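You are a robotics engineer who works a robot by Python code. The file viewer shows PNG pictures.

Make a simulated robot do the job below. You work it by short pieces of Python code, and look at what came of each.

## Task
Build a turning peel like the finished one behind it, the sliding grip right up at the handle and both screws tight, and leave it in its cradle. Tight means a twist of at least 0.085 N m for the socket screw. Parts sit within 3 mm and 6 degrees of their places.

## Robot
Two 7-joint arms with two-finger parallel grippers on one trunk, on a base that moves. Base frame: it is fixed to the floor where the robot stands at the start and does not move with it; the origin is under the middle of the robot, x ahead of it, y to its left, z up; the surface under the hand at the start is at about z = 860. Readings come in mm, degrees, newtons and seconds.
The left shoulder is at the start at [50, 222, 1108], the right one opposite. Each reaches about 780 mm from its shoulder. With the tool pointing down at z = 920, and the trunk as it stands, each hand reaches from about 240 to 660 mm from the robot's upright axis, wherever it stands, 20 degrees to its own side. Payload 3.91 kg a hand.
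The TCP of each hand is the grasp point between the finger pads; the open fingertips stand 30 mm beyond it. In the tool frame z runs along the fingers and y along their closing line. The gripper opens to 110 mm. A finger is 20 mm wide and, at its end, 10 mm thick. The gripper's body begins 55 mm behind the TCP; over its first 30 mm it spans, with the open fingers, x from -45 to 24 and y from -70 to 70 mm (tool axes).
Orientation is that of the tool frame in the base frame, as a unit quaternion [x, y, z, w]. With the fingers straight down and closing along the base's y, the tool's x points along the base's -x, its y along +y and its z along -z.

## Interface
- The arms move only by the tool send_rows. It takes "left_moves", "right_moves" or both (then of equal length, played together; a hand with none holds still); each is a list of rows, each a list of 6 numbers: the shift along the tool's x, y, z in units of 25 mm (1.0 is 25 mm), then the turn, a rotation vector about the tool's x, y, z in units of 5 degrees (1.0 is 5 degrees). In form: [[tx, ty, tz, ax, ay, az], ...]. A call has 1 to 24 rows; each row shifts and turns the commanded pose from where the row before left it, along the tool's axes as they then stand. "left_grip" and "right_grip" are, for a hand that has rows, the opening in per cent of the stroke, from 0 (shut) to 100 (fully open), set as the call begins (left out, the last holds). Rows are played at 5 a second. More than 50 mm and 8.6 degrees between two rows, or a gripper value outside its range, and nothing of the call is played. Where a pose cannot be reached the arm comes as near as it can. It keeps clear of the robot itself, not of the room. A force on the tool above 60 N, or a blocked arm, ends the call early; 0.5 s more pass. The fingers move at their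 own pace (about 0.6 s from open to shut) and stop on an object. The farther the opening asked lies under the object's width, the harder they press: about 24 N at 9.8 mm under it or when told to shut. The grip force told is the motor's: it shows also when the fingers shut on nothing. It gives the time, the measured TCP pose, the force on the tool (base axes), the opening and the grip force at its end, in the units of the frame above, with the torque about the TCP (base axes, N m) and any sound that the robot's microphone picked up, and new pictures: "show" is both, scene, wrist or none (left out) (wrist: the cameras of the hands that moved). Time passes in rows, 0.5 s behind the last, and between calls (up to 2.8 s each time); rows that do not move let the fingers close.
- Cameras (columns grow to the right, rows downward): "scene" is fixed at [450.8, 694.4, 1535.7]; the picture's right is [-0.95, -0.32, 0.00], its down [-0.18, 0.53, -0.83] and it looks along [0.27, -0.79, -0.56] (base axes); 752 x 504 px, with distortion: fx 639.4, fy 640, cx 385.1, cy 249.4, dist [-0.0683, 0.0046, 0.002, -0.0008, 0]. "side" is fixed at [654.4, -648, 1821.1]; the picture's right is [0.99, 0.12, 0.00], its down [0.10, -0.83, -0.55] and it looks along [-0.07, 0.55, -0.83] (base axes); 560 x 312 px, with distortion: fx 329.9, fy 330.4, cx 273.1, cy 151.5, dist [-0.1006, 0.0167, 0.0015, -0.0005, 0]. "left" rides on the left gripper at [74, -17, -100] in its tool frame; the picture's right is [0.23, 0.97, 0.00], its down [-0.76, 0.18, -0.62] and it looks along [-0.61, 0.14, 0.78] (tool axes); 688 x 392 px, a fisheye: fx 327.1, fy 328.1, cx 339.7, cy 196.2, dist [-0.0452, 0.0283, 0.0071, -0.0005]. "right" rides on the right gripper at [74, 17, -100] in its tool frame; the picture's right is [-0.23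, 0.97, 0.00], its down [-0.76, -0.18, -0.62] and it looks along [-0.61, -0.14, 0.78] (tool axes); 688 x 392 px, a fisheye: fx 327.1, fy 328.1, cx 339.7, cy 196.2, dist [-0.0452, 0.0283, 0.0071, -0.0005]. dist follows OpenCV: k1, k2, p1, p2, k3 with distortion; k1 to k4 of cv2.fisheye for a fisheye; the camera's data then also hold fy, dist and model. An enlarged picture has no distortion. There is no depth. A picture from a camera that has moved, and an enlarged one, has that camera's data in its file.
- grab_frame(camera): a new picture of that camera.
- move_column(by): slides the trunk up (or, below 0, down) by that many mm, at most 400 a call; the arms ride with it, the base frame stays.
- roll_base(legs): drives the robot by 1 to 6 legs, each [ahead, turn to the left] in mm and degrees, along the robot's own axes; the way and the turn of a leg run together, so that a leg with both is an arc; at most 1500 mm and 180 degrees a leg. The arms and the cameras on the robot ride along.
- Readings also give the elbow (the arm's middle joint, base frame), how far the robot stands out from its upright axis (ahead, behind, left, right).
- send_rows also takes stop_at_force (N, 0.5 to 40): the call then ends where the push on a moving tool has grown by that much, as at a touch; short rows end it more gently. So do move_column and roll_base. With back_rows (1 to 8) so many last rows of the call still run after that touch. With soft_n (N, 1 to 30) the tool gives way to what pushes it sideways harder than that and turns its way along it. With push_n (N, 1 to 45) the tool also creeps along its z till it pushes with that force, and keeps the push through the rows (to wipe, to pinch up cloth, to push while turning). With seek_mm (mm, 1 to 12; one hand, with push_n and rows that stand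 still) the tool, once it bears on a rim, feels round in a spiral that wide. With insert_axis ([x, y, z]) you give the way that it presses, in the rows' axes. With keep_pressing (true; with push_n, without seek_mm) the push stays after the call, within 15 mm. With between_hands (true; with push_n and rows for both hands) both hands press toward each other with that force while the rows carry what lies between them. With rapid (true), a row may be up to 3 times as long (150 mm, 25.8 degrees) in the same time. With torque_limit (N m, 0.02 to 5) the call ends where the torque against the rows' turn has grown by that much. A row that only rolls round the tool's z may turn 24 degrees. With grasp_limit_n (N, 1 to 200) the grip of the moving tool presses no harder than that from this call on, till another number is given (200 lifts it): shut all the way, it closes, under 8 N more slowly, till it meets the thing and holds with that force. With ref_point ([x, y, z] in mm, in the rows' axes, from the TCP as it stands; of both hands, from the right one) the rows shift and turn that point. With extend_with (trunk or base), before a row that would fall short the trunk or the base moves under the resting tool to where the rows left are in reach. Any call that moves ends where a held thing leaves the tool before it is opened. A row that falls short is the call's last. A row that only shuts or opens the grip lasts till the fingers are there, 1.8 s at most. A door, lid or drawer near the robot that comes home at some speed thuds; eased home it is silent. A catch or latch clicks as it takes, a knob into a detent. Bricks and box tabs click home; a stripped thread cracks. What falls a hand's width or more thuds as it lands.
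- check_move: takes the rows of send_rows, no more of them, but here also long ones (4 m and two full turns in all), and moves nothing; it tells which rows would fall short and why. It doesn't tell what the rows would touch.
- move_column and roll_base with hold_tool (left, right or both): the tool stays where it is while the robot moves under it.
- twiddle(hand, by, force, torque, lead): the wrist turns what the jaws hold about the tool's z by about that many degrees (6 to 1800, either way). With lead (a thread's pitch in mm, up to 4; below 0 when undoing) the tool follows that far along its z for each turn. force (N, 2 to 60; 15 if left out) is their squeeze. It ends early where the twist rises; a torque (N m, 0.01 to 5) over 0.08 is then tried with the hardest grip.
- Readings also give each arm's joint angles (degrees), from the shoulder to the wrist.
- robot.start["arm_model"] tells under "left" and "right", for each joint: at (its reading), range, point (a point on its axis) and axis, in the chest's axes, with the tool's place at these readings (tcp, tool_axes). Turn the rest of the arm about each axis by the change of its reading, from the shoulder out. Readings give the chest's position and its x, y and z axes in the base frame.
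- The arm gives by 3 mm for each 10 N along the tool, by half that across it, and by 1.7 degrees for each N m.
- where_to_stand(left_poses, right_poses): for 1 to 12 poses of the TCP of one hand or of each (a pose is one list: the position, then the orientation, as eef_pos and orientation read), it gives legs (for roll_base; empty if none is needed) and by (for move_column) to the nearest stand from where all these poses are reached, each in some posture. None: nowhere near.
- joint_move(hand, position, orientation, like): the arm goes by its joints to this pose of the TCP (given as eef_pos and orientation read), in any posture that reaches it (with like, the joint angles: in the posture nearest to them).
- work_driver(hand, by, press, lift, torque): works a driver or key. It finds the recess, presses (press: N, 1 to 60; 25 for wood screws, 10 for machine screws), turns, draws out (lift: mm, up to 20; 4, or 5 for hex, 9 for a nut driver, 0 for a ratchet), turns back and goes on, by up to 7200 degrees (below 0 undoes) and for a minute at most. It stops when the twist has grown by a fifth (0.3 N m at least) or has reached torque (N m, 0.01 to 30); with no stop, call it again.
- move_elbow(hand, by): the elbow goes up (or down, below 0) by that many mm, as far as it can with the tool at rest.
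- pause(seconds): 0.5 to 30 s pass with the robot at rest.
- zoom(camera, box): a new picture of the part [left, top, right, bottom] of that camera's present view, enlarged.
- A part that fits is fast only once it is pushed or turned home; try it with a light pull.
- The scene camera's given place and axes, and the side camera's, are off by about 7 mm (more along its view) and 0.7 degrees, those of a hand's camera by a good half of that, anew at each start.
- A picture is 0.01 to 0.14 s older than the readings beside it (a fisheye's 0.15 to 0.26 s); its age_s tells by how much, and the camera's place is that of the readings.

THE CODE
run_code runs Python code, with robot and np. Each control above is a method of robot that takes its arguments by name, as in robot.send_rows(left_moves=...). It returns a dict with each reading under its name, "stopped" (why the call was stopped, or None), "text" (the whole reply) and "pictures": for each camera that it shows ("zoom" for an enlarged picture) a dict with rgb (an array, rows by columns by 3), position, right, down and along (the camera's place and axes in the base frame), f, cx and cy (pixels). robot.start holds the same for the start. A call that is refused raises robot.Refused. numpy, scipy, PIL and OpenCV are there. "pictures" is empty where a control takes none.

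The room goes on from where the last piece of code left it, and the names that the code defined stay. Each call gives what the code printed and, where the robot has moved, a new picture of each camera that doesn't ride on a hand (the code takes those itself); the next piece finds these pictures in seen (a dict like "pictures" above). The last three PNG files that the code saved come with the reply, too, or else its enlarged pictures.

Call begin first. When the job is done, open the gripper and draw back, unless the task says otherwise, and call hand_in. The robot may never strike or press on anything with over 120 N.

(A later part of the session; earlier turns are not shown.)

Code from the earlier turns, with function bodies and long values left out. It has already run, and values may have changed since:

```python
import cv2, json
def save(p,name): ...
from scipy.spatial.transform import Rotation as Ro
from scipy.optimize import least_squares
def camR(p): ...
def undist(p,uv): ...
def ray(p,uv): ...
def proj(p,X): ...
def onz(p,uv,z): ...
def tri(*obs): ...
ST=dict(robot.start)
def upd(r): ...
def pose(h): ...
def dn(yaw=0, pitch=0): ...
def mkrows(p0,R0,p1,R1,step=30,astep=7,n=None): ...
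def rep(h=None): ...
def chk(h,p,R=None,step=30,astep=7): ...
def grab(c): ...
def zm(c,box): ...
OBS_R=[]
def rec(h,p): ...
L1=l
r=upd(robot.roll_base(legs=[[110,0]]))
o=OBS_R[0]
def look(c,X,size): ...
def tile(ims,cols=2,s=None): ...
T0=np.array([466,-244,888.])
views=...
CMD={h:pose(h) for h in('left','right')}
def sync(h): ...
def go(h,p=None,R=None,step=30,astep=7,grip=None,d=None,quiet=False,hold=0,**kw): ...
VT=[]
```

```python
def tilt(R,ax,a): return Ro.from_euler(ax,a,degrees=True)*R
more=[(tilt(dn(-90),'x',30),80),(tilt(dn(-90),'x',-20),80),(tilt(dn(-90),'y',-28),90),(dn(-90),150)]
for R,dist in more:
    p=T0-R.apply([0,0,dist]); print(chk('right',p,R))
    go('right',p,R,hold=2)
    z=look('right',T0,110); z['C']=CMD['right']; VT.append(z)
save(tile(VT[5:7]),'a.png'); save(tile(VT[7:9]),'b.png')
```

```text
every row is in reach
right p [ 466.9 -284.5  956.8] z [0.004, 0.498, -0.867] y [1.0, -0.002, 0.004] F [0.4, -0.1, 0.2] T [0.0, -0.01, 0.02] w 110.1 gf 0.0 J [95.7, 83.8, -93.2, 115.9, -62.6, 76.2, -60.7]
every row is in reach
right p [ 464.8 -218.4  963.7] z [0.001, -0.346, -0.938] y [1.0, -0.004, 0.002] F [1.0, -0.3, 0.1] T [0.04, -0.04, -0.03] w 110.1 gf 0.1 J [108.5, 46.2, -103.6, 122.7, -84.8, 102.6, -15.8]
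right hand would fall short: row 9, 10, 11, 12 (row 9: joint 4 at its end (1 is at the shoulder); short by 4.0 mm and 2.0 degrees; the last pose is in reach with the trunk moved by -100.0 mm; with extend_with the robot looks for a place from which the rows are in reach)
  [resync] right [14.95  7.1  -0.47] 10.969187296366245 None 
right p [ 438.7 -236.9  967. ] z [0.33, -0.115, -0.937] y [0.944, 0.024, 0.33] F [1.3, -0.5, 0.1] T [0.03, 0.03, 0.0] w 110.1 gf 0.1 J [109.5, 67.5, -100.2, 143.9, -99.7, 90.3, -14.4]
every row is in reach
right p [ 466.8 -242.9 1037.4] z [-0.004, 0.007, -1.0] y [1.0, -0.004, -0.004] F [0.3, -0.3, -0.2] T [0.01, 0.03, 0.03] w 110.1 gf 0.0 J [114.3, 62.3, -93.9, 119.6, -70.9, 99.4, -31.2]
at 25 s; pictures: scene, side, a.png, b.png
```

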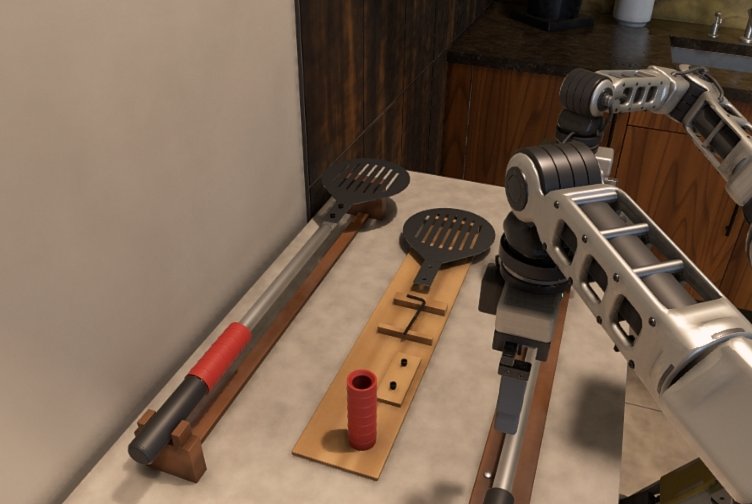

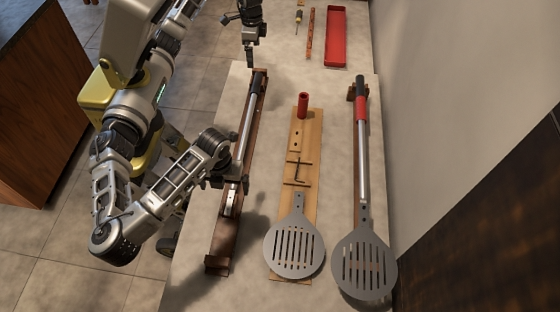

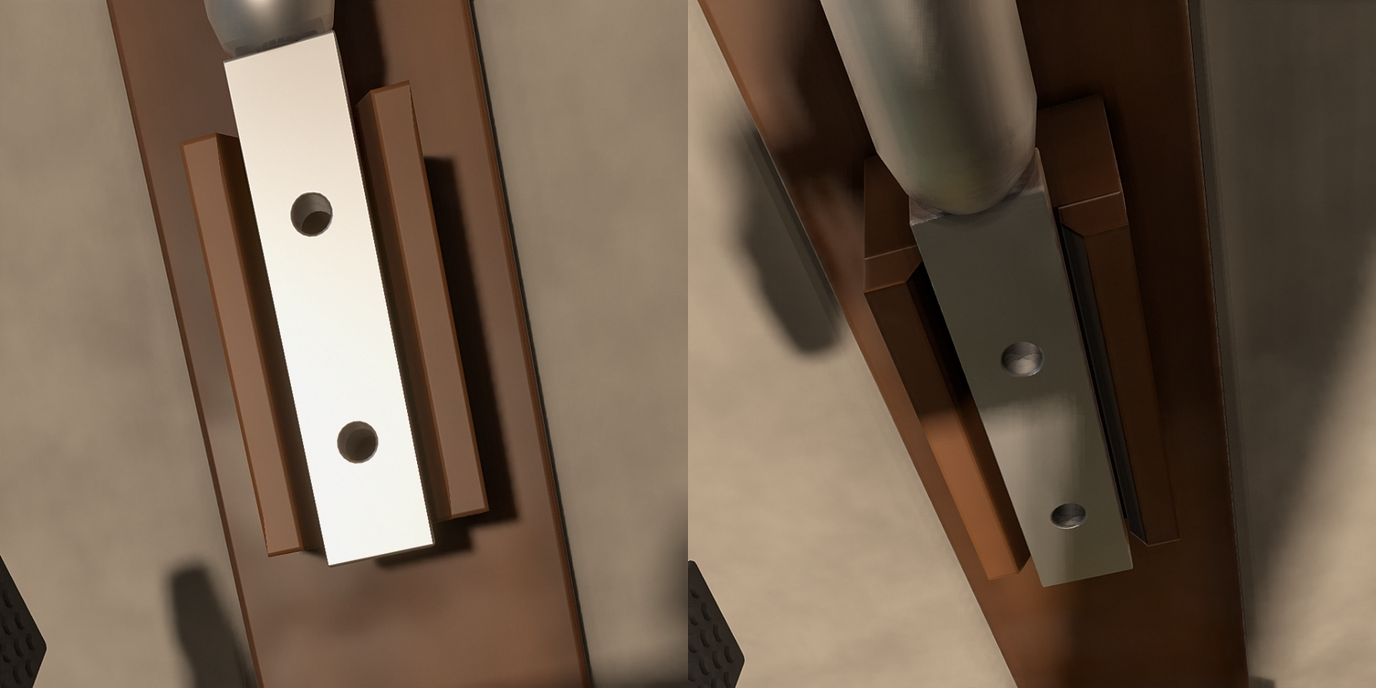

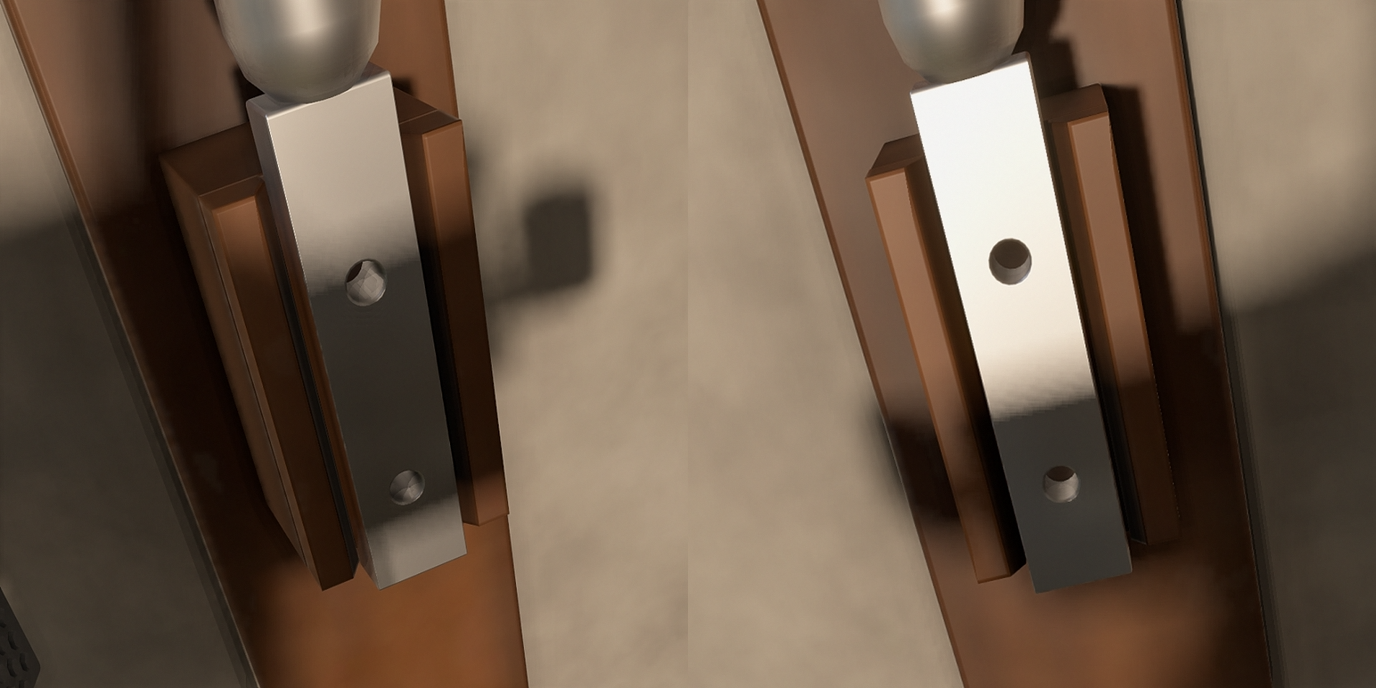

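```python
o=688
ob={0:dict(H2=(293.5,431),H1=(536.5,374.5),tm=(156,404),tp=(191,511),cmt=(158,325),cmb=(638,207),cpt=(232,555),cpb=(655,462)),
1:dict(H2=(997.5-o,482.5),H1=(1137.5-o,272),tm=(890-o,546),tp=(987-o,598),bm=(1202-o,51),bp=(1311-o,133),cmt=(845-o,496),cmb=(1087-o,62),cpt=(1047-o,604),cpb=(1317-o,238)),
2:dict(H1=(319.5,261.5),H2=(377.5,499.5),bm=(201,70),bp=(341,33),tm=(348,610),tp=(454,589),cmb=(152,168),cmt=(285,598),cpb=(436,93),cpt=(508,551)),
3:dict(H1=(906.5-o,361),H2=(1120.5-o,483.5),bm=(711-o,319),bp=(761-o,204),tm=(1188-o,581),tp=(1254-o,494),cmb=(749-o,407),cmt=(1134-o,611),cpb=(860-o,169),cpt=(1275-o,423)),
4:dict(H1=(215.5,482.5),H2=(453.5,430),bm=(80,566),bp=(37,464),tm=(585,458),tp=(572,342),cmb=(158,600),cmt=(569,515),cpb=(71,386),cpt=(535,273)),
5:dict(H1=(311.5,214),H2=(357.5,442),bm=(224,62),bp=(333,31),tm=(329,566),tp=(434,544),cmb=(182,143),cmt=(268,556),cpb=(410,82),cpt=(488,511)),
6:dict(H1=(1022-o,359),H2=(1068-o,516),tm=(1042-o,587),tp=(1133-o,569),cmb=(866-o,292),cmt=(988-o,580),cpb=(1127-o,223),cpt=(1180-o,541)),
7:dict(H1=(365.5,282.5),H2=(407,487.5),bm=(266,114),bp=(390,73),tm=(380,590),tp=(467,553),cpb=(462,120),cpt=(508,515)),
8:dict(H1=(1010.5-o,261.5),H2=(1061.5-o,484),bm=(911-o,94),bp=(1029-o,58),tm=(1036-o,593),tp=(1132-o,573),cmb=(867-o,179),cmt=(978-o,583),cpb=(1108-o,111))}
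def nomR(h):
    s=1 if h=='left' else -1
    a=np.array([-0.606,0.1406*s,0.783]); r=np.array([0.2267*s,0.974,0]); a/=np.linalg.norm(a); r-=a*(a@r); r/=np.linalg.norm(r)
    return Ro.from_matrix(np.stack([r,np.cross(a,r),a],1))
MOUNT={'left':(np.array([74,-17,-100.]),nomR('left')),'right':(np.array([74,17,-100.]),nomR('right'))}
def ba(h,V,ob,X0,extra=None):
    names=sorted({n for v in ob.values() for n in v}); idx=list(ob)
    t0=np.array([74,-17 if h=='left' else 17,-100.]);Q0=nomR(h)
    def unpack(x):
        return t0+x[:3],Q0*Ro.from_rotvec(x[3:6],degrees=True),x[6:6+3*len(names)].reshape(-1,3),x[6+3*len(names):].reshape(-1,6)
    def f(x):
        t,Q,X,dv=unpack(x); res=[x[:3]/4,x[3:6]/0.4]
        for k,i in enumerate(idx):
            v=V[i]; P=v['P']+dv[k,:3]; R=Ro.from_rotvec(dv[k,3:],degrees=True)*v['R']
            res+= [dv[k,:3]/0.4,dv[k,3:]/0.12]
            c=P+R.apply(t); Rc=R*Q
            for n,uv in ob[i].items():
                q=Rc.inv().apply(X[names.index(n)]-c)
                res.append((q[:2]/q[2]-undist(v,uv)[0,:2])*v['f']/(0.8 if n[0]=='H' else 2))
        if extra: res.append(extra(t,Q))
        return np.concatenate(res)
    x0=np.r_[np.zeros(6),np.tile(X0,len(names)),np.zeros(6*len(idx))]
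    s=least_squares(f,x0); t,Q,X,dv=unpack(s.x)
    sd=np.sqrt(np.diag(np.linalg.inv(s.jac.T@s.jac)))
    print('cost',2*s.cost,len(s.fun),'mount',s.x[:6],'sd',sd[:6]); print(dv)
    for k,n in enumerate(names): print(n,X[k],sd[6+3*k:9+3*k])
    return t,Q,dict(zip(names,X))
t,Q,TX=ba('right',VT,ob,T0); MOUNT['right']=(t,Q)
```

```text
cost 127.89114021612804 226 mount [ 1.02 -3.47 -6.06  0.05 -0.15 -0.07] sd [1.01 0.72 1.88 0.2  0.25 0.31]
[[ 0.57 -0.11  0.72 -0.   -0.05  0.05]
 [ 0.1   0.35 -0.34  0.04 -0.01  0.02]
 [ 0.23  0.12  0.28  0.   -0.03  0.05]
 [-0.14 -0.31  0.22 -0.09  0.01 -0.14]
 [ 0.   -0.34  0.04 -0.08 -0.   -0.1 ]
 [-0.97  0.42  0.35  0.08  0.08  0.06]
 [ 1.58  0.46 -0.47  0.06 -0.15  0.13]
 [-0.3   0.02 -0.6   0.05  0.06  0.01]
 [-1.06 -0.62 -0.2  -0.09  0.21  0.04]]
H1 [ 464.34 -218.04  907.58] [0.27 0.35 0.63]
H2 [ 464.58 -255.74  907.71] [0.22 0.23 0.64]
bm [ 455.15 -191.69  907.52] [0.42 0.58 0.72]
bp [ 473.43 -191.62  907.4 ] [0.42 0.57 0.71]
cmb [ 444.68 -201.31  905.41] [0.42 0.52 0.68]
cmt [ 445.11 -271.43  905.85] [0.37 0.38 0.72]
cpb [ 483.77 -201.18  905.49] [0.4  0.5  0.67]
cpt [ 484.2  -271.29  905.64] [0.33 0.37 0.71]
tm [ 455.54 -274.99  907.76] [0.32 0.39 0.71]
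tp [ 474.02 -275.    907.65] [0.3  0.38 0.71]
at 25 s; pictures: none, as the robot has not moved
```

```python
offs=np.array([v['P']-v['C'][0] for v in VT[:7]]); print(offs,offs.mean(0),offs.std(0))
ro=np.array([(v['R']*v['C'][1].inv()).as_rotvec(degrees=True) for v in VT[:7]]); print(ro,ro.mean(0))
ro2=np.array([(v['C'][1].inv()*v['R']).as_rotvec(degrees=True) for v in VT[:7]]); print(ro2,ro2.mean(0))
camo=np.array([v['position']-v['C'][0]-v['C'][1].apply([74,17,-100]) for v in VT[:7]]); print(camo,camo.mean(0),camo.std(0))
for v in VT[:7]:
    print((Ro.from_matrix(camR(v))*nomR('right').inv()*v['C'][1].inv()).as_rotvec(degrees=True))
z1=look('right',CMD['right'][0]+CMD['right'][1].apply([0,55,18]),50)
z2=look('right',CMD['right'][0]+CMD['right'][1].apply([0,-55,18]),50)
def cam(z,C=None):
    # corrected camera for a hand picture
    h=z['hand']; P,R=C if C is not None else z['C']; t,Q=MOUNT[h]
    M=(R*Q).as_matrix(); d=dict(z); d.update(position=P+R.apply(t),right=M[:,0],down=M[:,1],along=M[:,2]); return d
def tcam(z): return cam(z,(np.zeros(3),Ro.identity()))
def draw(z,c,pts,col=(0,255,0),r=3):
    im=(z['rgb'] if isinstance(z,dict) else z).copy()
    for u in proj(c,pts): cv2.circle(im,(int(round(u[0])),int(round(u[1]))),r,col,1)
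    return im
ims=[]
for z,s in((z1,1),(z2,-1)):
    z['C']=CMD['right']
    ims.append(draw(z,tcam(z),[[x,55*s,zz] for x in(-10,10) for zz in(0,10,20,30)]+[[10,65*s,30]]))
save(tile(ims),'a.png')
```

```text
[[ 0.5  -0.7  -1.5 ]
 [ 0.2  -0.8  -0.5 ]
 [-0.4  -1.2  -1.1 ]
 [-0.2  -0.8  -0.9 ]
 [-0.2  -0.8  -1.1 ]
 [ 0.9  -0.5  -0.48]
 [-1.2  -1.76  0.52]] [-0.06 -0.94 -0.72] [0.63 0.39 0.61]
[[ 0.11  0.   -0.11]
 [-0.04 -0.11 -0.03]
 [-0.16 -0.    0.16]
 [-0.11 -0.04 -0.18]
 [-0.    0.11  0.23]
 [-0.1  -0.21 -0.14]
 [-0.27 -0.12 -0.23]] [-0.08 -0.05 -0.04]
[[-0.11  0.    0.11]
 [-0.04 -0.11  0.03]
 [ 0.   -0.16 -0.16]
 [-0.11 -0.04  0.18]
 [ 0.   -0.11 -0.23]
 [-0.26 -0.1   0.02]
 [-0.04 -0.27  0.25]] [-0.08 -0.11  0.03]
[[ 0.6  -0.7   1.2 ]
 [-0.99 -1.05  0.2 ]
 [-0.5  -1.8  -0.4 ]
 [-1.05 -2.61  1.7 ]
 [-1.   -1.9   1.3 ]
 [-1.4  -1.69 -0.38]
 [ 0.2  -2.9   1.56]] [-0.59 -1.81  0.74] [0.68 0.72 0.84]
[ 0.05 -0.04 -0.15]
[-0.12 -0.11 -0.02]
[-0.24  0.01  0.12]
[-0.13  0.17 -0.28]
[0.14 0.26 0.11]
[-0.02 -0.15 -0.15]
[-0.24 -0.03 -0.13]
at 25 s; pictures: a.png
```

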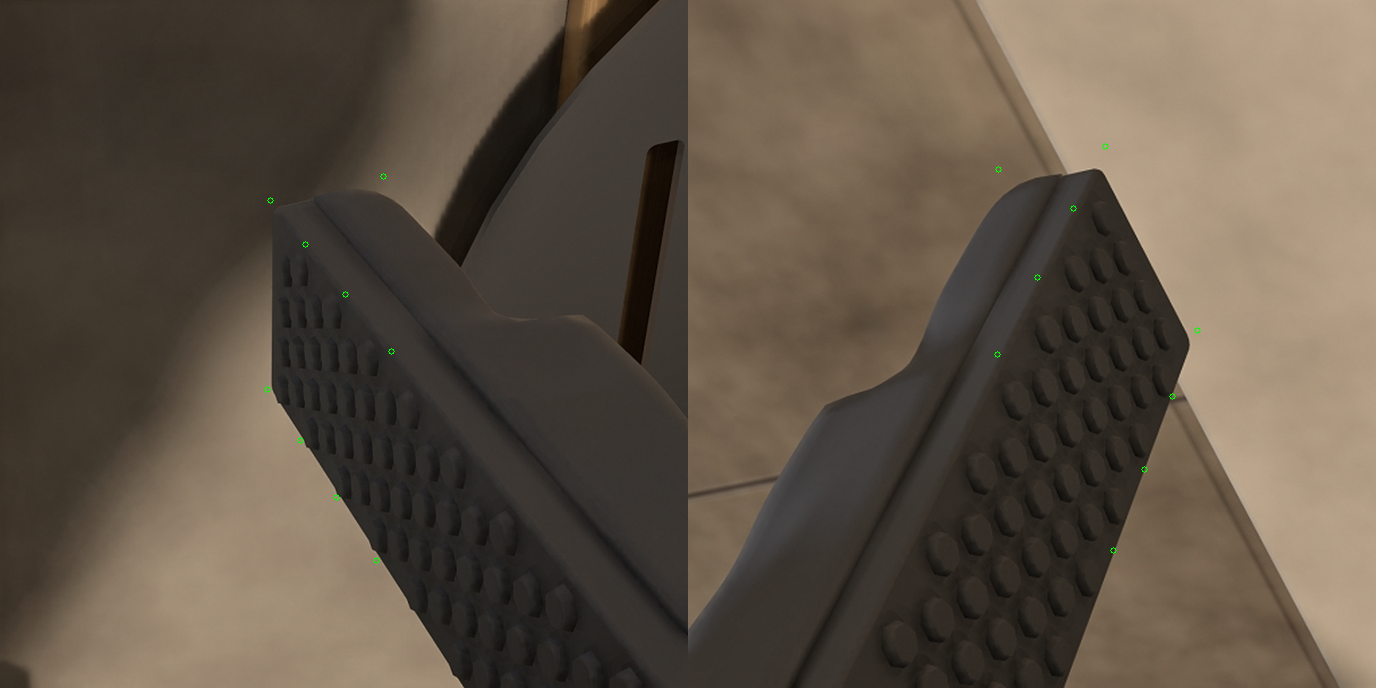

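```python
def ba(h,V,ob,X0,fing=[],verbose=True):
    names=sorted({n for v in ob.values() for n in v}); idx=list(ob)
    t0=np.array([74,-17 if h=='left' else 17,-100.]);Q0=nomR(h)
    def unpack(x):
        return t0+x[:3],Q0*Ro.from_rotvec(x[3:6],degrees=True),x[6:6+3*len(names)].reshape(-1,3),x[6+3*len(names):].reshape(-1,6)
    def f(x):
        t,Q,X,dv=unpack(x); res=[x[:3]/4,x[3:6]/0.4]
        for k,i in enumerate(idx):
            v=V[i]; P0,R0=v['B']; sp,sr=v['sig']
            P=P0+dv[k,:3]; R=Ro.from_rotvec(dv[k,3:],degrees=True)*R0
            res+= [dv[k,:3]/sp,dv[k,3:]/sr]
            c=P+R.apply(t); Rc=R*Q
            for n,uv in ob[i].items():
                q=Rc.inv().apply(X[names.index(n)]-c)
                res.append((q[:2]/q[2]-undist(v,uv)[0,:2])*v['f']/(0.8 if n[0]=='H' else 2))
        for v,uv,Xt in fing:
            q=Q.inv().apply(np.array(Xt)-t); res.append((q[:2]/q[2]-undist(v,uv)[0,:2])*v['f']/5)
        return np.concatenate(res)
    x0=np.r_[np.zeros(6),np.concatenate([X0[n] for n in names]) if isinstance(X0,dict) else np.tile(X0,len(names)),np.zeros(6*len(idx))]
    s=least_squares(f,x0); t,Q,X,dv=unpack(s.x)
    sd=np.sqrt(np.diag(np.linalg.inv(s.jac.T@s.jac)))
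    print('cost',2*s.cost,len(s.fun),'mount',s.x[:6],'sd',sd[:6]); print(dv); print('fing res',s.fun[len(s.fun)-2*len(fing):]*5)
    for k,n in enumerate(names): print(n,X[k],sd[6+3*k:9+3*k])
    return t,Q,dict(zip(names,X))
for i,v in enumerate(VT):
    if i<7: v['B']=(v['C'][0]+[-0.1,-1.0,-0.5],Ro.from_rotvec([-0.08,-0.02,-0.05],degrees=True)*v['C'][1]); v['sig']=(0.2,0.05)
    else: v['B']=(v['P'],v['R']); v['sig']=(0.6,0.12)
FR=[(z1,(272,209),(10,55,30)),(z1,(272,389),(-10,55,30)),(z2,(1098-688,166),(10,-55,30)),(z2,(1191-688,343),(-10,-55,30))]
t,Q,TX=ba('right',VT,ob,T0)
t,Q,TX=ba('right',VT,ob,T0,FR); MOUNT['right']=(t,Q)
```

```text
cost 119.68248714781792 226 mount [ 1.01 -3.82 -4.28  0.    0.02 -0.  ] sd [1.03 0.67 1.97 0.2  0.25 0.3 ]
[[ 0.44 -0.07  0.22 -0.   -0.03 -0.  ]
 [-0.04  0.41 -0.19  0.03  0.    0.  ]
 [-0.33  0.    0.04  0.    0.02  0.04]
 [-0.08 -0.08  0.03 -0.03  0.   -0.06]
 [ 0.13 -0.28 -0.13 -0.02 -0.01  0.01]
 [-0.17  0.05  0.16  0.02  0.01  0.01]
 [ 0.36  0.03  0.03 -0.01 -0.02  0.01]
 [-1.11  0.16 -1.11  0.04  0.08 -0.01]
 [-1.7  -0.66 -0.33 -0.03  0.15  0.02]]
fing res []
H1 [ 464.2  -218.32  905.67] [0.2  0.32 0.41]
H2 [ 464.46 -256.09  905.79] [0.13 0.16 0.41]
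bm [ 455.02 -191.94  905.59] [0.38 0.59 0.53]
bp [ 473.32 -191.87  905.49] [0.37 0.58 0.52]
cmb [ 444.5  -201.57  903.49] [0.39 0.51 0.48]
cmt [ 444.95 -271.82  903.93] [0.33 0.35 0.51]
cpb [ 483.66 -201.42  903.59] [0.35 0.5  0.46]
cpt [ 484.12 -271.69  903.71] [0.28 0.34 0.5 ]
tm [ 455.4  -275.38  905.84] [0.27 0.37 0.5 ]
tp [ 473.92 -275.4   905.74] [0.24 0.36 0.5 ]
cost 124.80571044236609 234 mount [ 1.33 -3.55 -4.06 -0.09 -0.1   0.24] sd [0.6  0.61 0.59 0.18 0.21 0.17]
[[ 0.48 -0.08  0.24 -0.   -0.03  0.  ]
 [-0.03  0.41 -0.19  0.03  0.    0.  ]
 [-0.33 -0.    0.03  0.    0.02  0.04]
 [-0.1  -0.07  0.03 -0.02  0.01 -0.05]
 [ 0.12 -0.25 -0.12 -0.02 -0.01  0.01]
 [-0.2  -0.02  0.15  0.01  0.01  0.01]
 [ 0.38  0.04  0.01 -0.   -0.03  0.01]
 [-1.16  0.22 -1.12  0.04  0.08 -0.  ]
 [-1.72 -0.56 -0.34 -0.02  0.16  0.02]]
fing res [ 2.02 -5.21 -0.29  5.05 -0.23 -6.41  1.24  0.43]
H1 [ 464.35 -218.26  905.49] [0.15 0.15 0.31]
H2 [ 464.42 -256.05  905.63] [0.12 0.12 0.32]
bm [ 455.28 -191.82  905.39] [0.26 0.24 0.44]
bp [ 473.6  -191.85  905.28] [0.25 0.24 0.44]
cmb [ 444.71 -201.41  903.29] [0.24 0.22 0.4 ]
cmt [ 444.82 -271.71  903.78] [0.2  0.22 0.45]
cpb [ 483.89 -201.45  903.4 ] [0.22 0.22 0.38]
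cpt [ 484.03 -271.76  903.59] [0.19 0.21 0.44]
tm [ 455.27 -275.32  905.7 ] [0.19 0.22 0.43]
tp [ 473.8  -275.42  905.6 ] [0.19 0.21 0.43]
at 25 s; pictures: none, as the robot has not moved
```

```python
NOB={'left':1,'right':8}
CMD['right']=(VT[8]['P']+[-1.72,-0.56,-0.34],Ro.from_rotvec([-0.02,0.16,0.02],degrees=True)*VT[8]['R'])
def sync(h): CMD[h]=pose(h); NOB[h]=1
def after(h,p,R,r,kw,filt=True):
    P,Q=pose(h)
    if r['stopped'] or np.linalg.norm(P-p)>5 or (Q.inv()*R).magnitude()>np.radians(2.5) or 'push_n' in kw or 'soft_n' in kw:
        sync(h); print('  [resync]',h,P-p,round(np.degrees((Q.inv()*R).magnitude()),2), r['stopped'], r['text'].split('time_s')[0][:400])
    elif filt and np.linalg.norm(ST[h+'_force'])<2.5:
        NOB[h]+=1; g=1/min(NOB[h],15)
        CMD[h]=(p+g*(P-p),Ro.from_rotvec(g*(Q*R.inv()).as_rotvec())*R)
    else: CMD[h]=(p,R)
def go(h,p=None,R=None,step=30,astep=7,grip=None,d=None,quiet=False,hold=2,filt=True,**kw):
    p0,R0=CMD[h]; R=R if R is not None else R0
    p=np.array(p,float) if p is not None else p0.copy()
    if d is not None: p=p+np.array(d,float)
    rows=mkrows(p0,R0,p,R,step,astep)+[[0.]*6]*hold
    for i in range(0,len(rows),24):
        a={h+'_moves':rows[i:i+24]}
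        if grip is not None: a[h+'_grip']=grip
        r=upd(robot.send_rows(**a,**kw))
        if r['stopped']: break
    after(h,p,R,r,kw,filt)
    if not quiet: rep(h)
    return r
def ok(h,p,R=None,p0R0=None):
    t=chk(h,p,R)
    if not t.startswith('every'): raise Exception(t)
def gok(h,p,R=None,**k): ok(h,p,R); return go(h,p,R,**k)
def look(c,X,size,tool=False):
    p=grab(c); X=np.array(X,float)
    if c in('left','right'):
        p['hand']=c; p['C']=CMD[c]; p=cam(p)
        if tool: X=CMD[c][0]+CMD[c][1].apply(X)
    u=proj(p,X)[0]; dist=np.linalg.norm(X-p['position'])
    H,W=p['rgb'].shape[:2]; r=size/2/dist*p['f']
    z=zm(c,[max(0,u[0]-r),max(0,u[1]-r),min(W,u[0]+r),min(H,u[1]+r)])
    if c in('left','right'):
        z['P'],z['R']=pose(c); z['hand']=c; z['C']=CMD[c]; z=cam(z); z['wide']=p
    return z
B0=np.array([678,-205,890.])
gok('right',[672,-225,990],dn(-90)); b1=look('right',B0,130); b1w=look('right',B0+[0,-90,0],260)
gok('right',[690,-225,990],dn(0)); b2=look('right',B0,130); b2w=look('right',B0+[0,-90,0],260)
save(tile([b1,b2]),'a.png'); save(tile([b1w,b2w]),'b.png')
```

```text
right p [ 673.1 -225.6  990.1] z [-0.0, -0.006, -1.0] y [1.0, -0.003, 0.0] F [0.4, 0.0, 1.4] T [0.03, -0.01, 0.01] w 110.1 gf 0.1 J [102.0, 31.3, -98.0, 63.6, -80.3, 93.2, -58.0]
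right p [ 690.7 -225.5  989. ] z [-0.002, -0.002, -1.0] y [0.002, 1.0, -0.002] F [0.5, -0.3, 0.5] T [-0.04, 0.0, 0.02] w 110.1 gf 0.0 J [100.5, 27.6, -95.7, 55.7, -81.9, 94.7, -151.9]
at 30 s; pictures: scene, side, a.png, b.png
```

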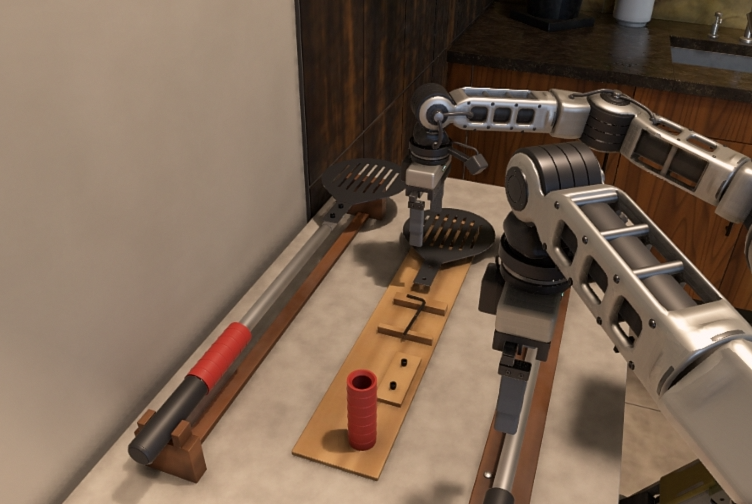

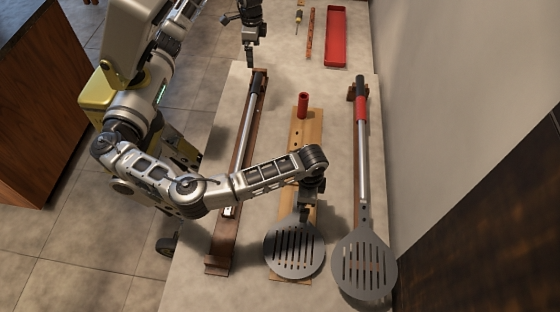

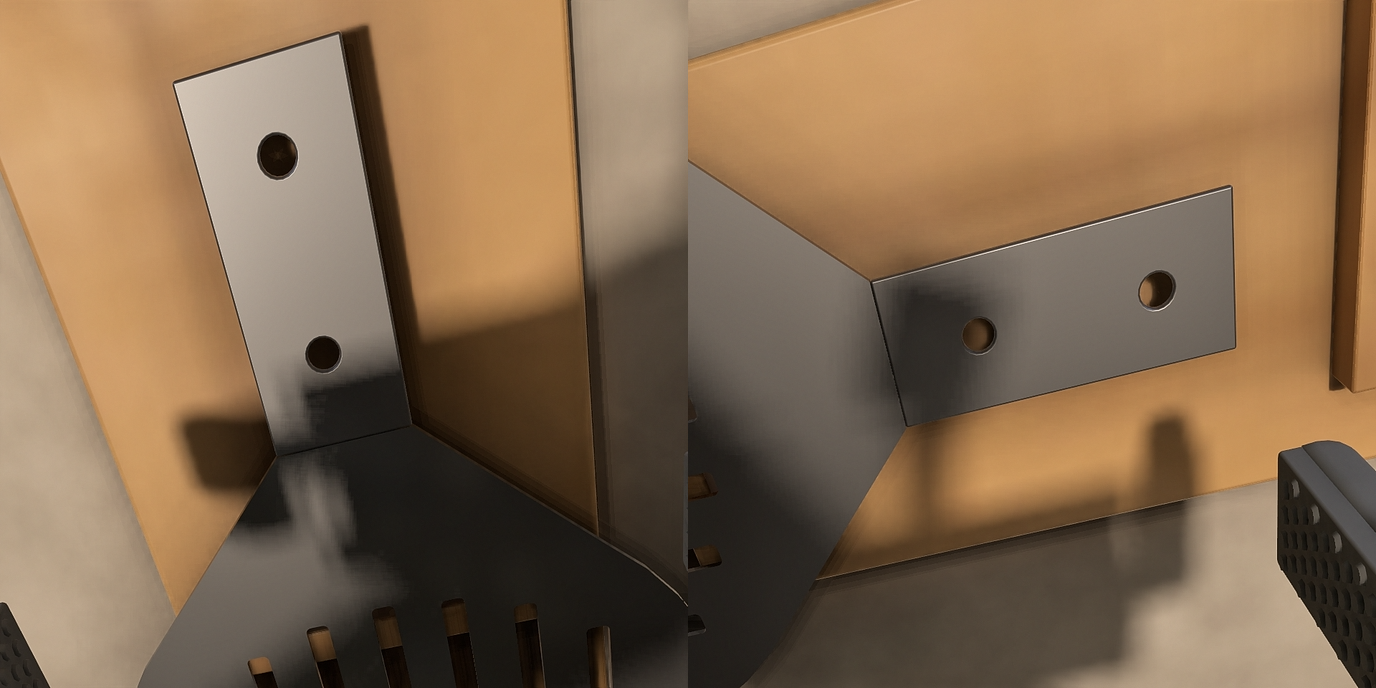

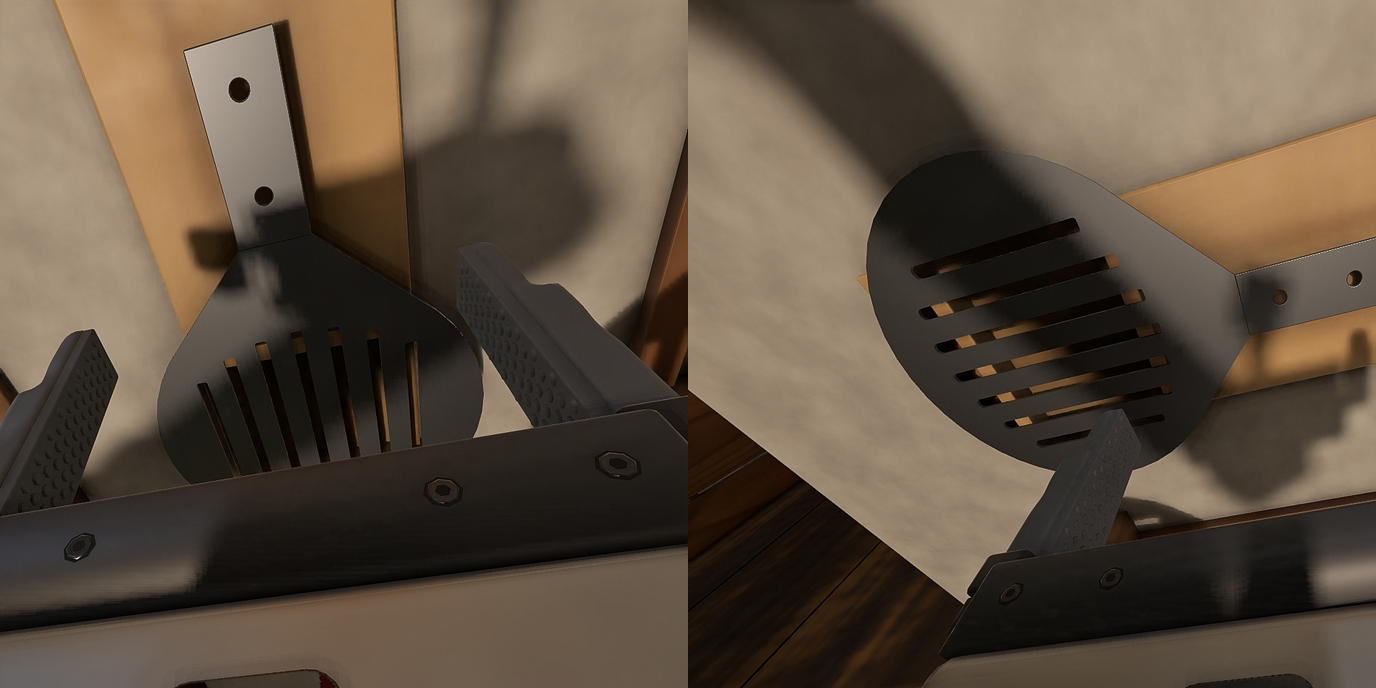

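```python
o=688
BX={}
for n,a,b in [('h1',(277.5,155.5),(1157-o,290)),('h2',(323,354.5),(979-o,335.5)),('em',(174,83),(1231-o,186)),('ep',(340,33),(1236-o,347)),('rm',(277,457),(873-o,282)),('rp',(411,425),(906-o,426))]:
    BX[n],e=tri((b1,a),(b2,b)); print(n,BX[n],e)
for n,obs in [('cmb_in',[(2,(197,153)),(5,(217,133)),(8,(906-o,166)),(1,(1131-o,101))]),('cpb_in',[(2,(385,103)),(5,(371,90)),(8,(1068-o,120)),(6,(1086-o,233))]),('cmt_in',[(2,(322,593)),(5,(301,550)),(8,(1011-o,577)),(1,(881-o,514))])]:
    print(n,*tri(*[(cam(VT[i],VT[i]['B']),uv) for i,uv in obs]))
K0=np.array([675,-85,890.]); SC0=np.array([651,45,885.])
gok('right',[675,-85,990],dn(0)); k1=look('right',K0,150)
gok('right',[672,-90,990],dn(-90)); k2=look('right',K0,150)
gok('right',[652,25,1010],dn(-90)); s1=look('right',SC0,90)
save(tile([k1,k2]),'a.png'); save(tile([s1,s1['wide']]),'b.png')
```

```text
h1 [ 673.5  -172.7   889.33] [0.34 0.34]
h2 [ 673.65 -210.07  890.03] [0.31 0.31]
em [ 658.01 -157.4   888.94] [0.31 0.31]
ep [ 688.92 -157.17  889.39] [0.21 0.21]
rm [ 658.3  -229.25  890.96] [0.12 0.12]
rp [ 689.31 -229.75  889.28] [0.22 0.22]
cmb_in [ 452.08 -201.4   902.27] [0.29 0.7  1.4  0.77]
cpb_in [ 478.24 -201.09  903.28] [0.37 0.44 1.65 0.87]
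cmt_in [ 451.86 -271.83  904.08] [0.29 0.71 1.39 0.46]
right p [676.3 -85.9 988.8] z [-0.0, -0.004, -1.0] y [0.006, 1.0, -0.004] F [-0.6, -0.3, 0.4] T [0.04, 0.01, -0.03] w 110.1 gf 0.1 J [99.9, 11.8, -93.9, 54.2, -81.1, 94.3, -137.3]
right p [673.4 -91.3 990.1] z [0.003, -0.003, -1.0] y [1.0, -0.001, 0.003] F [0.5, 0.7, -0.3] T [0.01, -0.06, 0.02] w 110.1 gf 0.1 J [101.7, 13.2, -98.2, 56.7, -77.7, 91.8, -47.0]
right p [ 652.    25.5 1008.9] z [0.003, -0.003, -1.0] y [1.0, 0.0, 0.003] F [0.3, 0.7, 0.3] T [0.0, 0.0, 0.0] w 110.1 gf 0.0 J [102.8, -4.9, -96.0, 43.8, -76.3, 94.5, -41.5]
at 36 s; pictures: scene, side, a.png, b.png
```

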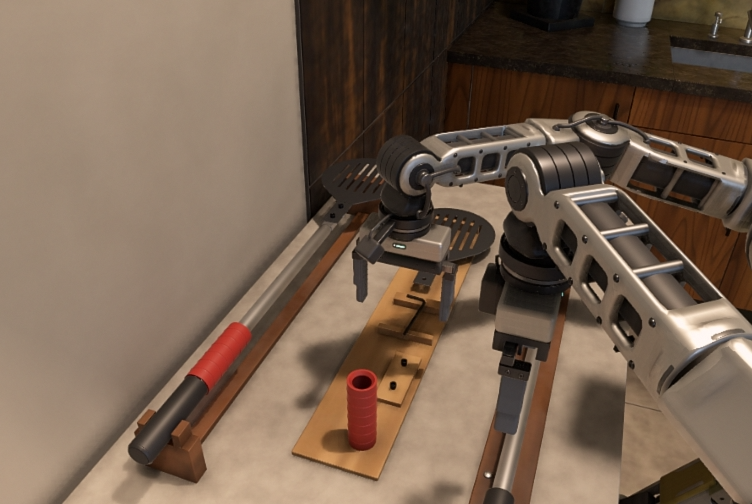

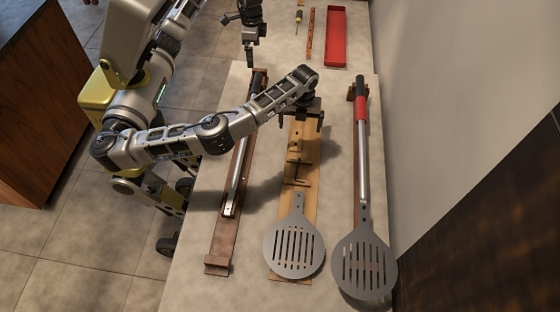

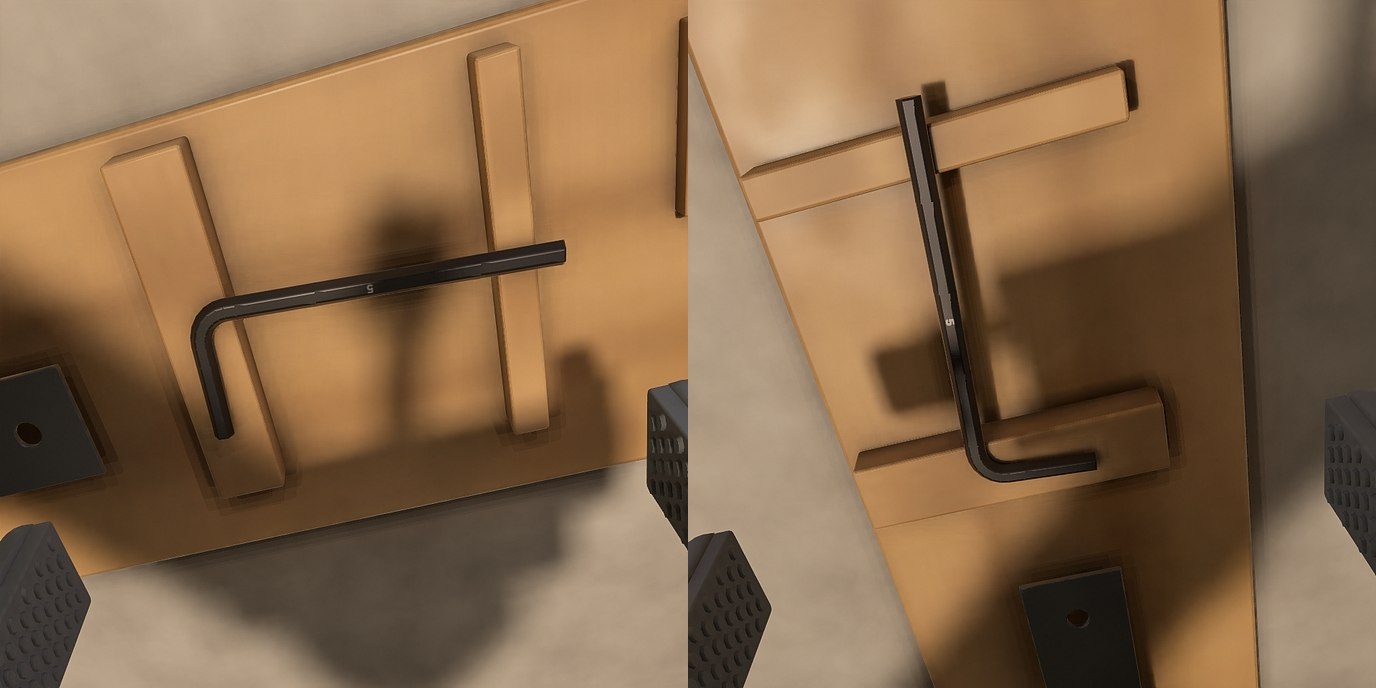

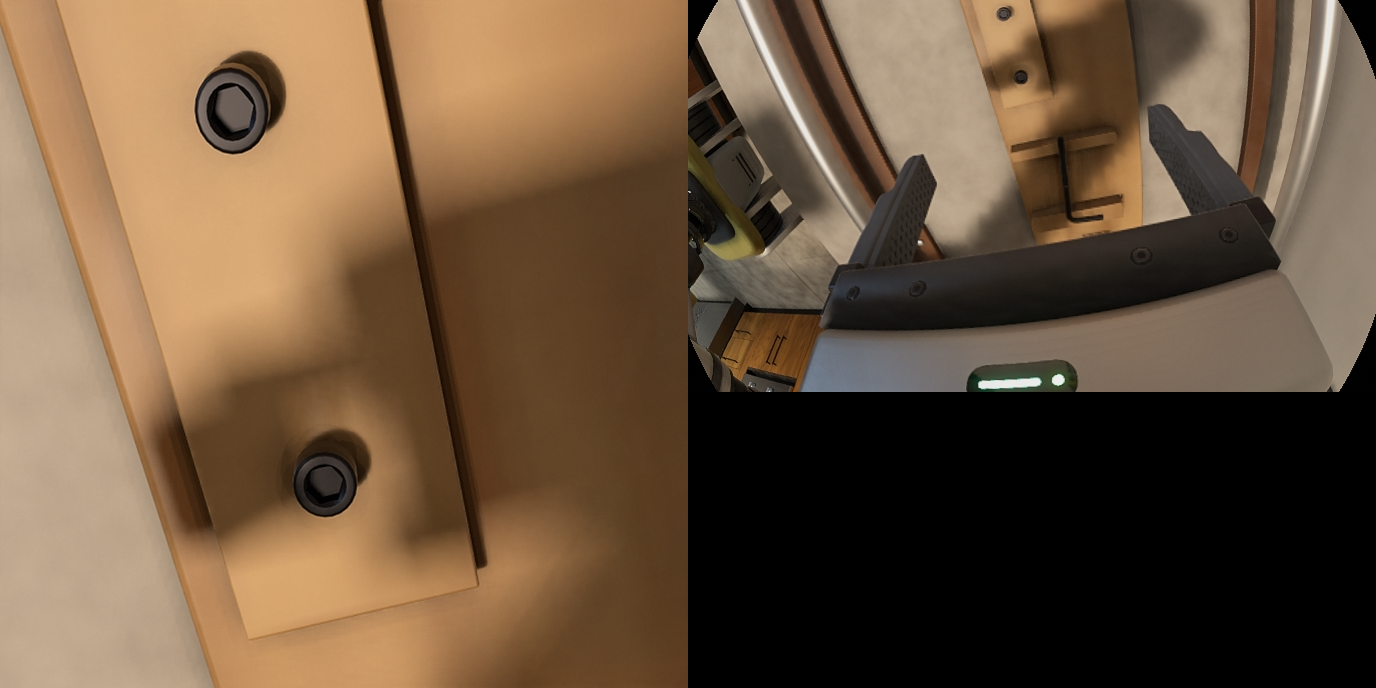

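```python
KX={}
for n,a,b in [('tip',(566,252),(908-o,98)),('short',(226,438),(1096-o,462)),('five',(369.5,289),(950-o,322.5)),('rail1',(548,428),(1128-o,120)),('rail1b',(471,56),(759-o,221)),('rail2',(283,487),(1162-o,402))]:
    KX[n],e=tri((k1,a),(k2,b)); print(n,KX[n],e)
gok('right',[662,25,985],dn(-30)); s2=look('right',SC0,100)
gok('right',[520,-200,1060],dn(-90))
gok('left',[640,60,1060],dn(0))
lz1=look('left',[0,55,18],50,tool=True); lz2=look('left',[0,-55,18],50,tool=True)
ls1=look('left',SC0,100)
ims=[draw(z,tcam(z),[[x,55*s,zz] for x in(-10,10) for zz in(0,10,20,30)]) for z,s in((lz1,1),(lz2,-1))]
save(tile(ims),'a.png'); save(tile([s2,ls1]),'b.png')
```

```text
tip [662.2  -27.06 887.17] [0.27 0.27]
short [ 687.74 -119.03  889.41] [0.01 0.01]
five [658.81 -73.7  889.48] [0.07 0.07]
rail1 [704.3  -38.05 895.58] [3.61 3.61]
rail1b [619.48 -43.08 879.83] [0.1 0.1]
rail2 [ 707.99 -108.56  884.49] [0.3 0.3]
right p [662.7  25.8 983.3] z [0.002, 0.001, -1.0] y [0.499, 0.867, 0.002] F [-0.9, -0.1, 0.5] T [0.01, 0.0, -0.01] w 110.1 gf 0.0 J [99.1, -6.1, -94.5, 40.7, -80.1, 93.2, -103.4]
right p [ 519.8 -200.7 1060.5] z [-0.0, -0.003, -1.0] y [1.0, -0.001, 0.0] F [0.0, -0.8, -1.1] T [0.01, 0.01, -0.01] w 110.1 gf 0.1 J [116.0, 47.9, -95.8, 105.1, -69.7, 98.7, -32.1]
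left p [ 639.7   61.1 1061.1] z [-0.004, 0.0, -1.0] y [0.0, 1.0, 0.0] F [-0.7, -0.4, -0.8] T [0.02, 0.01, -0.01] w 110.1 gf 0.1 J [118.3, 9.0, -113.5, 59.9, -56.7, 89.5, -135.1]
at 44 s; pictures: scene, side, a.png, b.png
```

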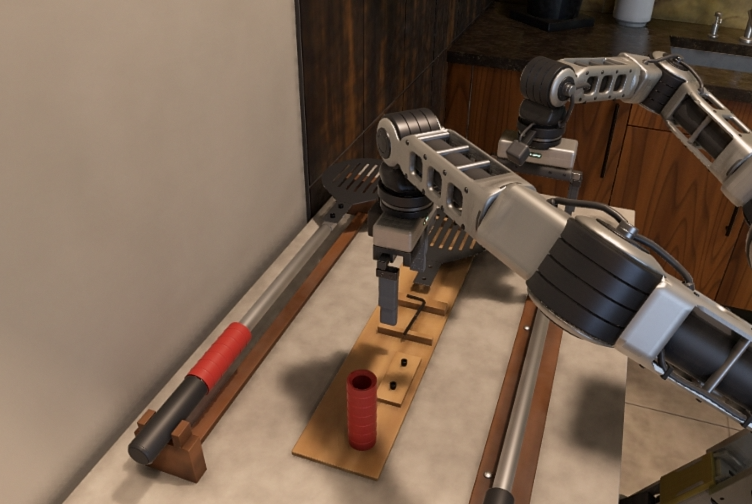

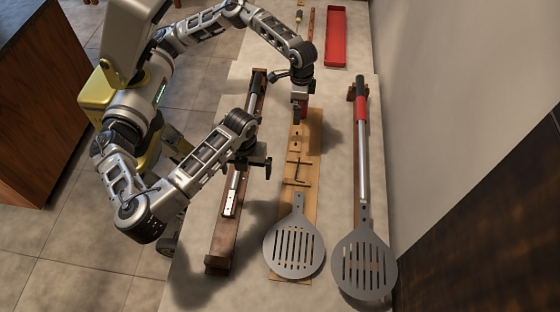

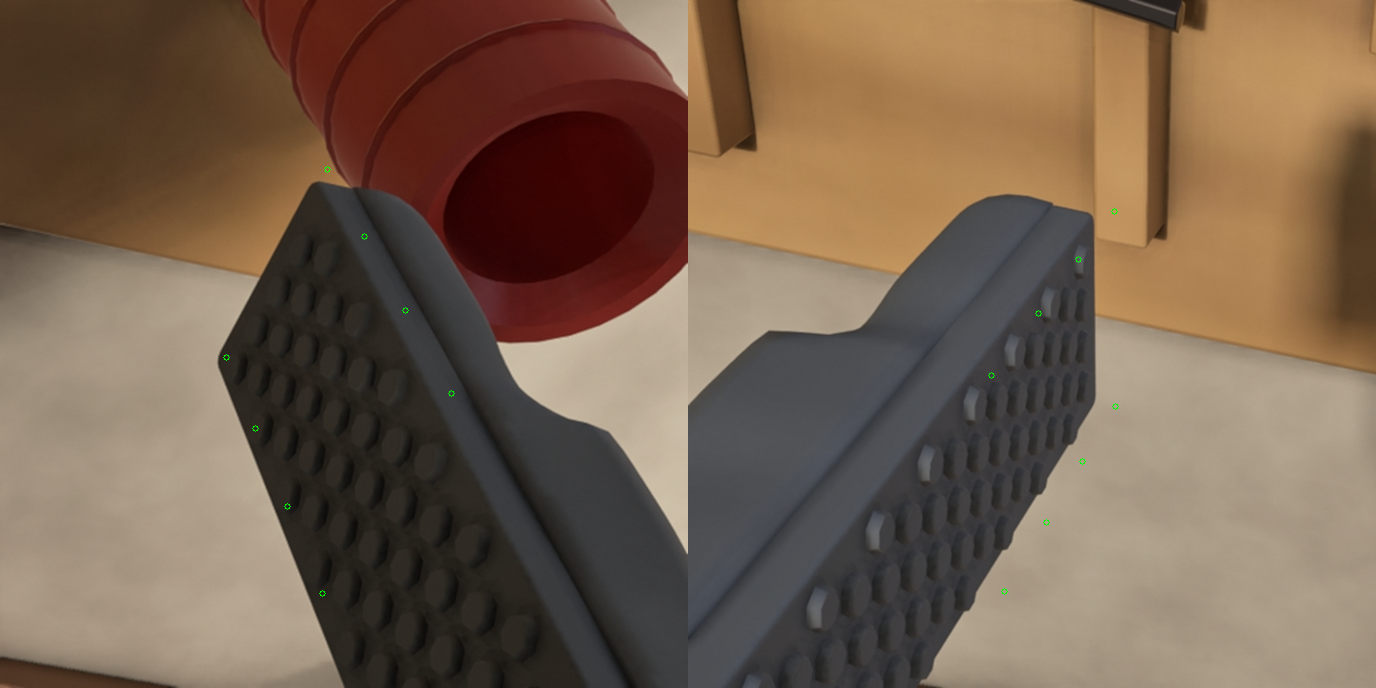

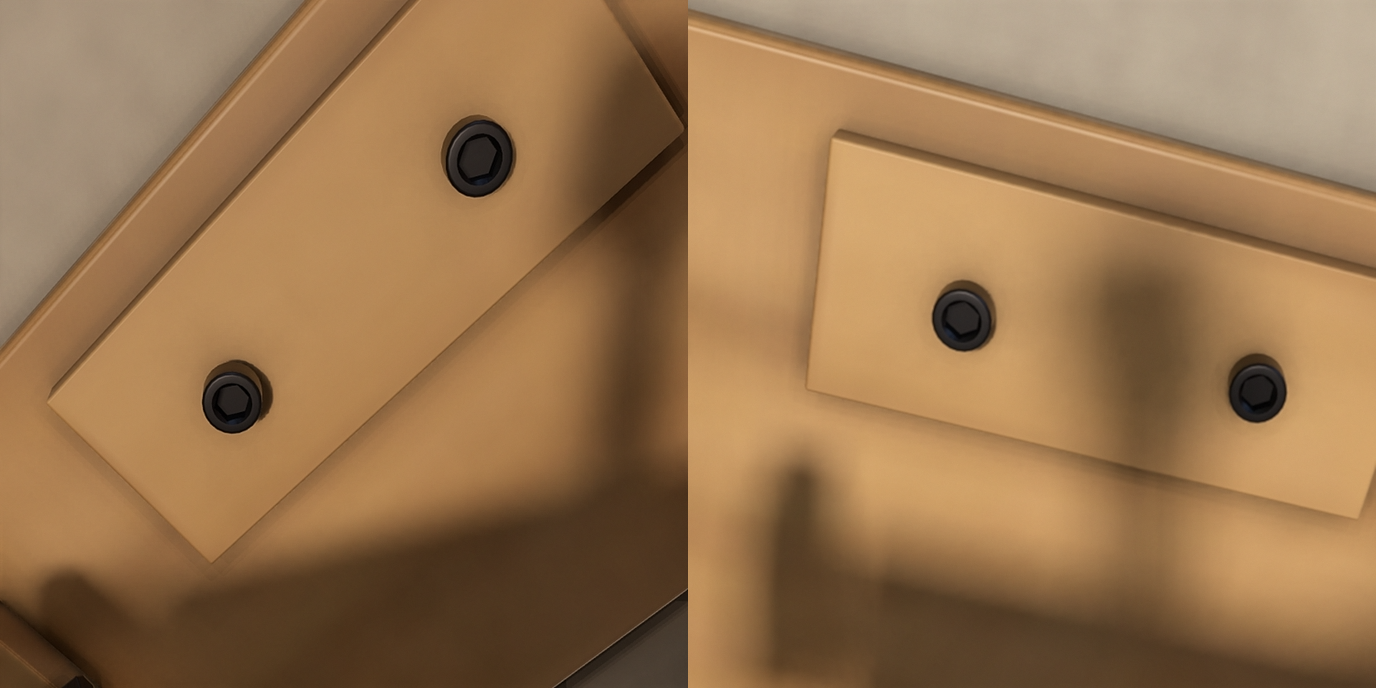

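```python
SX={}
for n,a,b in [('HA',(232.5,111),(478.5,158.5)),('HB',(325,485),(232,403)),('cm',(248,639),(48,402)),('cp',(479,585),(212,562))]:
    SX[n],e=tri((s1,a),(s2,b)); print(n,SX[n],e)
G0=np.array([661,175,960.])
gok('left',[650,50,1040],dn(90)); ls2=look('left',SC0,110)
gok('left',[650,170,1070],dn(90)); g1=look('left',G0,110)
gok('left',[650,170,1070],dn(0)); g2=look('left',G0,110)
gok('left',[650,40,1040],dn(-45)); ls3=look('left',SC0,110)
save(tile([ls2,ls3]),'a.png'); save(tile([g1,g2]),'b.png')
```

```text
HA [644.56  78.72 887.1 ] [0.59 0.59]
HB [644.6   29.67 887.68] [0.54 0.54]
cm [625.28   5.78 879.59] [0.49 0.49]
cp [664.22   5.24 877.77] [0.49 0.49]
left p [ 651.7   48.5 1038.9] z [0.001, -0.004, -1.0] y [-1.0, -0.001, -0.001] F [0.0, -0.7, 0.9] T [0.03, -0.01, -0.01] w 110.1 gf 0.0 J [120.8, 3.4, -126.3, 56.7, -45.6, 82.7, -49.9]
left p [ 650.8  170.  1070. ] z [0.001, -0.004, -1.0] y [-1.0, 0.006, -0.001] F [-0.6, 0.4, 0.1] T [-0.01, 0.01, 0.03] w 110.1 gf 0.1 J [124.9, 20.8, -124.9, 64.5, -52.1, 87.3, -57.5]
left p [ 650.9  170.3 1069.8] z [0.006, -0.002, -1.0] y [0.002, 1.0, -0.002] F [-0.6, -0.5, -0.4] T [0.0, 0.02, -0.02] w 110.1 gf 0.1 J [119.2, 23.8, -113.1, 64.9, -61.9, 92.2, -144.0]
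Traceback (most recent call last):
  File "code18", line 9, in <module>
    gok('left',[650,40,1040],dn(-45)); ls3=look('left',SC0,110)
    ~~~^^^^^^^^^^^^^^^^^^^^^^^^^^^^^^
  File "code15", line 29, in gok
    def gok(h,p,R=None,**k): ok(h,p,R); return go(h,p,R,**k)
                             ~~^^^^^^^
  File "code15", line 28, in ok
    if not t.startswith('every'): raise Exception(t)
                                  ^^^^^^^^^^^^^^^^^^
Exception: left hand would fall short: row 12 (row 12: joint 7 at its end (1 is at the shoulder); short by 10.0 mm and 3.0 degrees; another posture of the arm reaches the last pose; with extend_with the robot looks for a place from which the rows are in reach)
at 51 s; pictures: scene, side, 120_zoom.png, 124_zoom.png, 128_zoom.png
```

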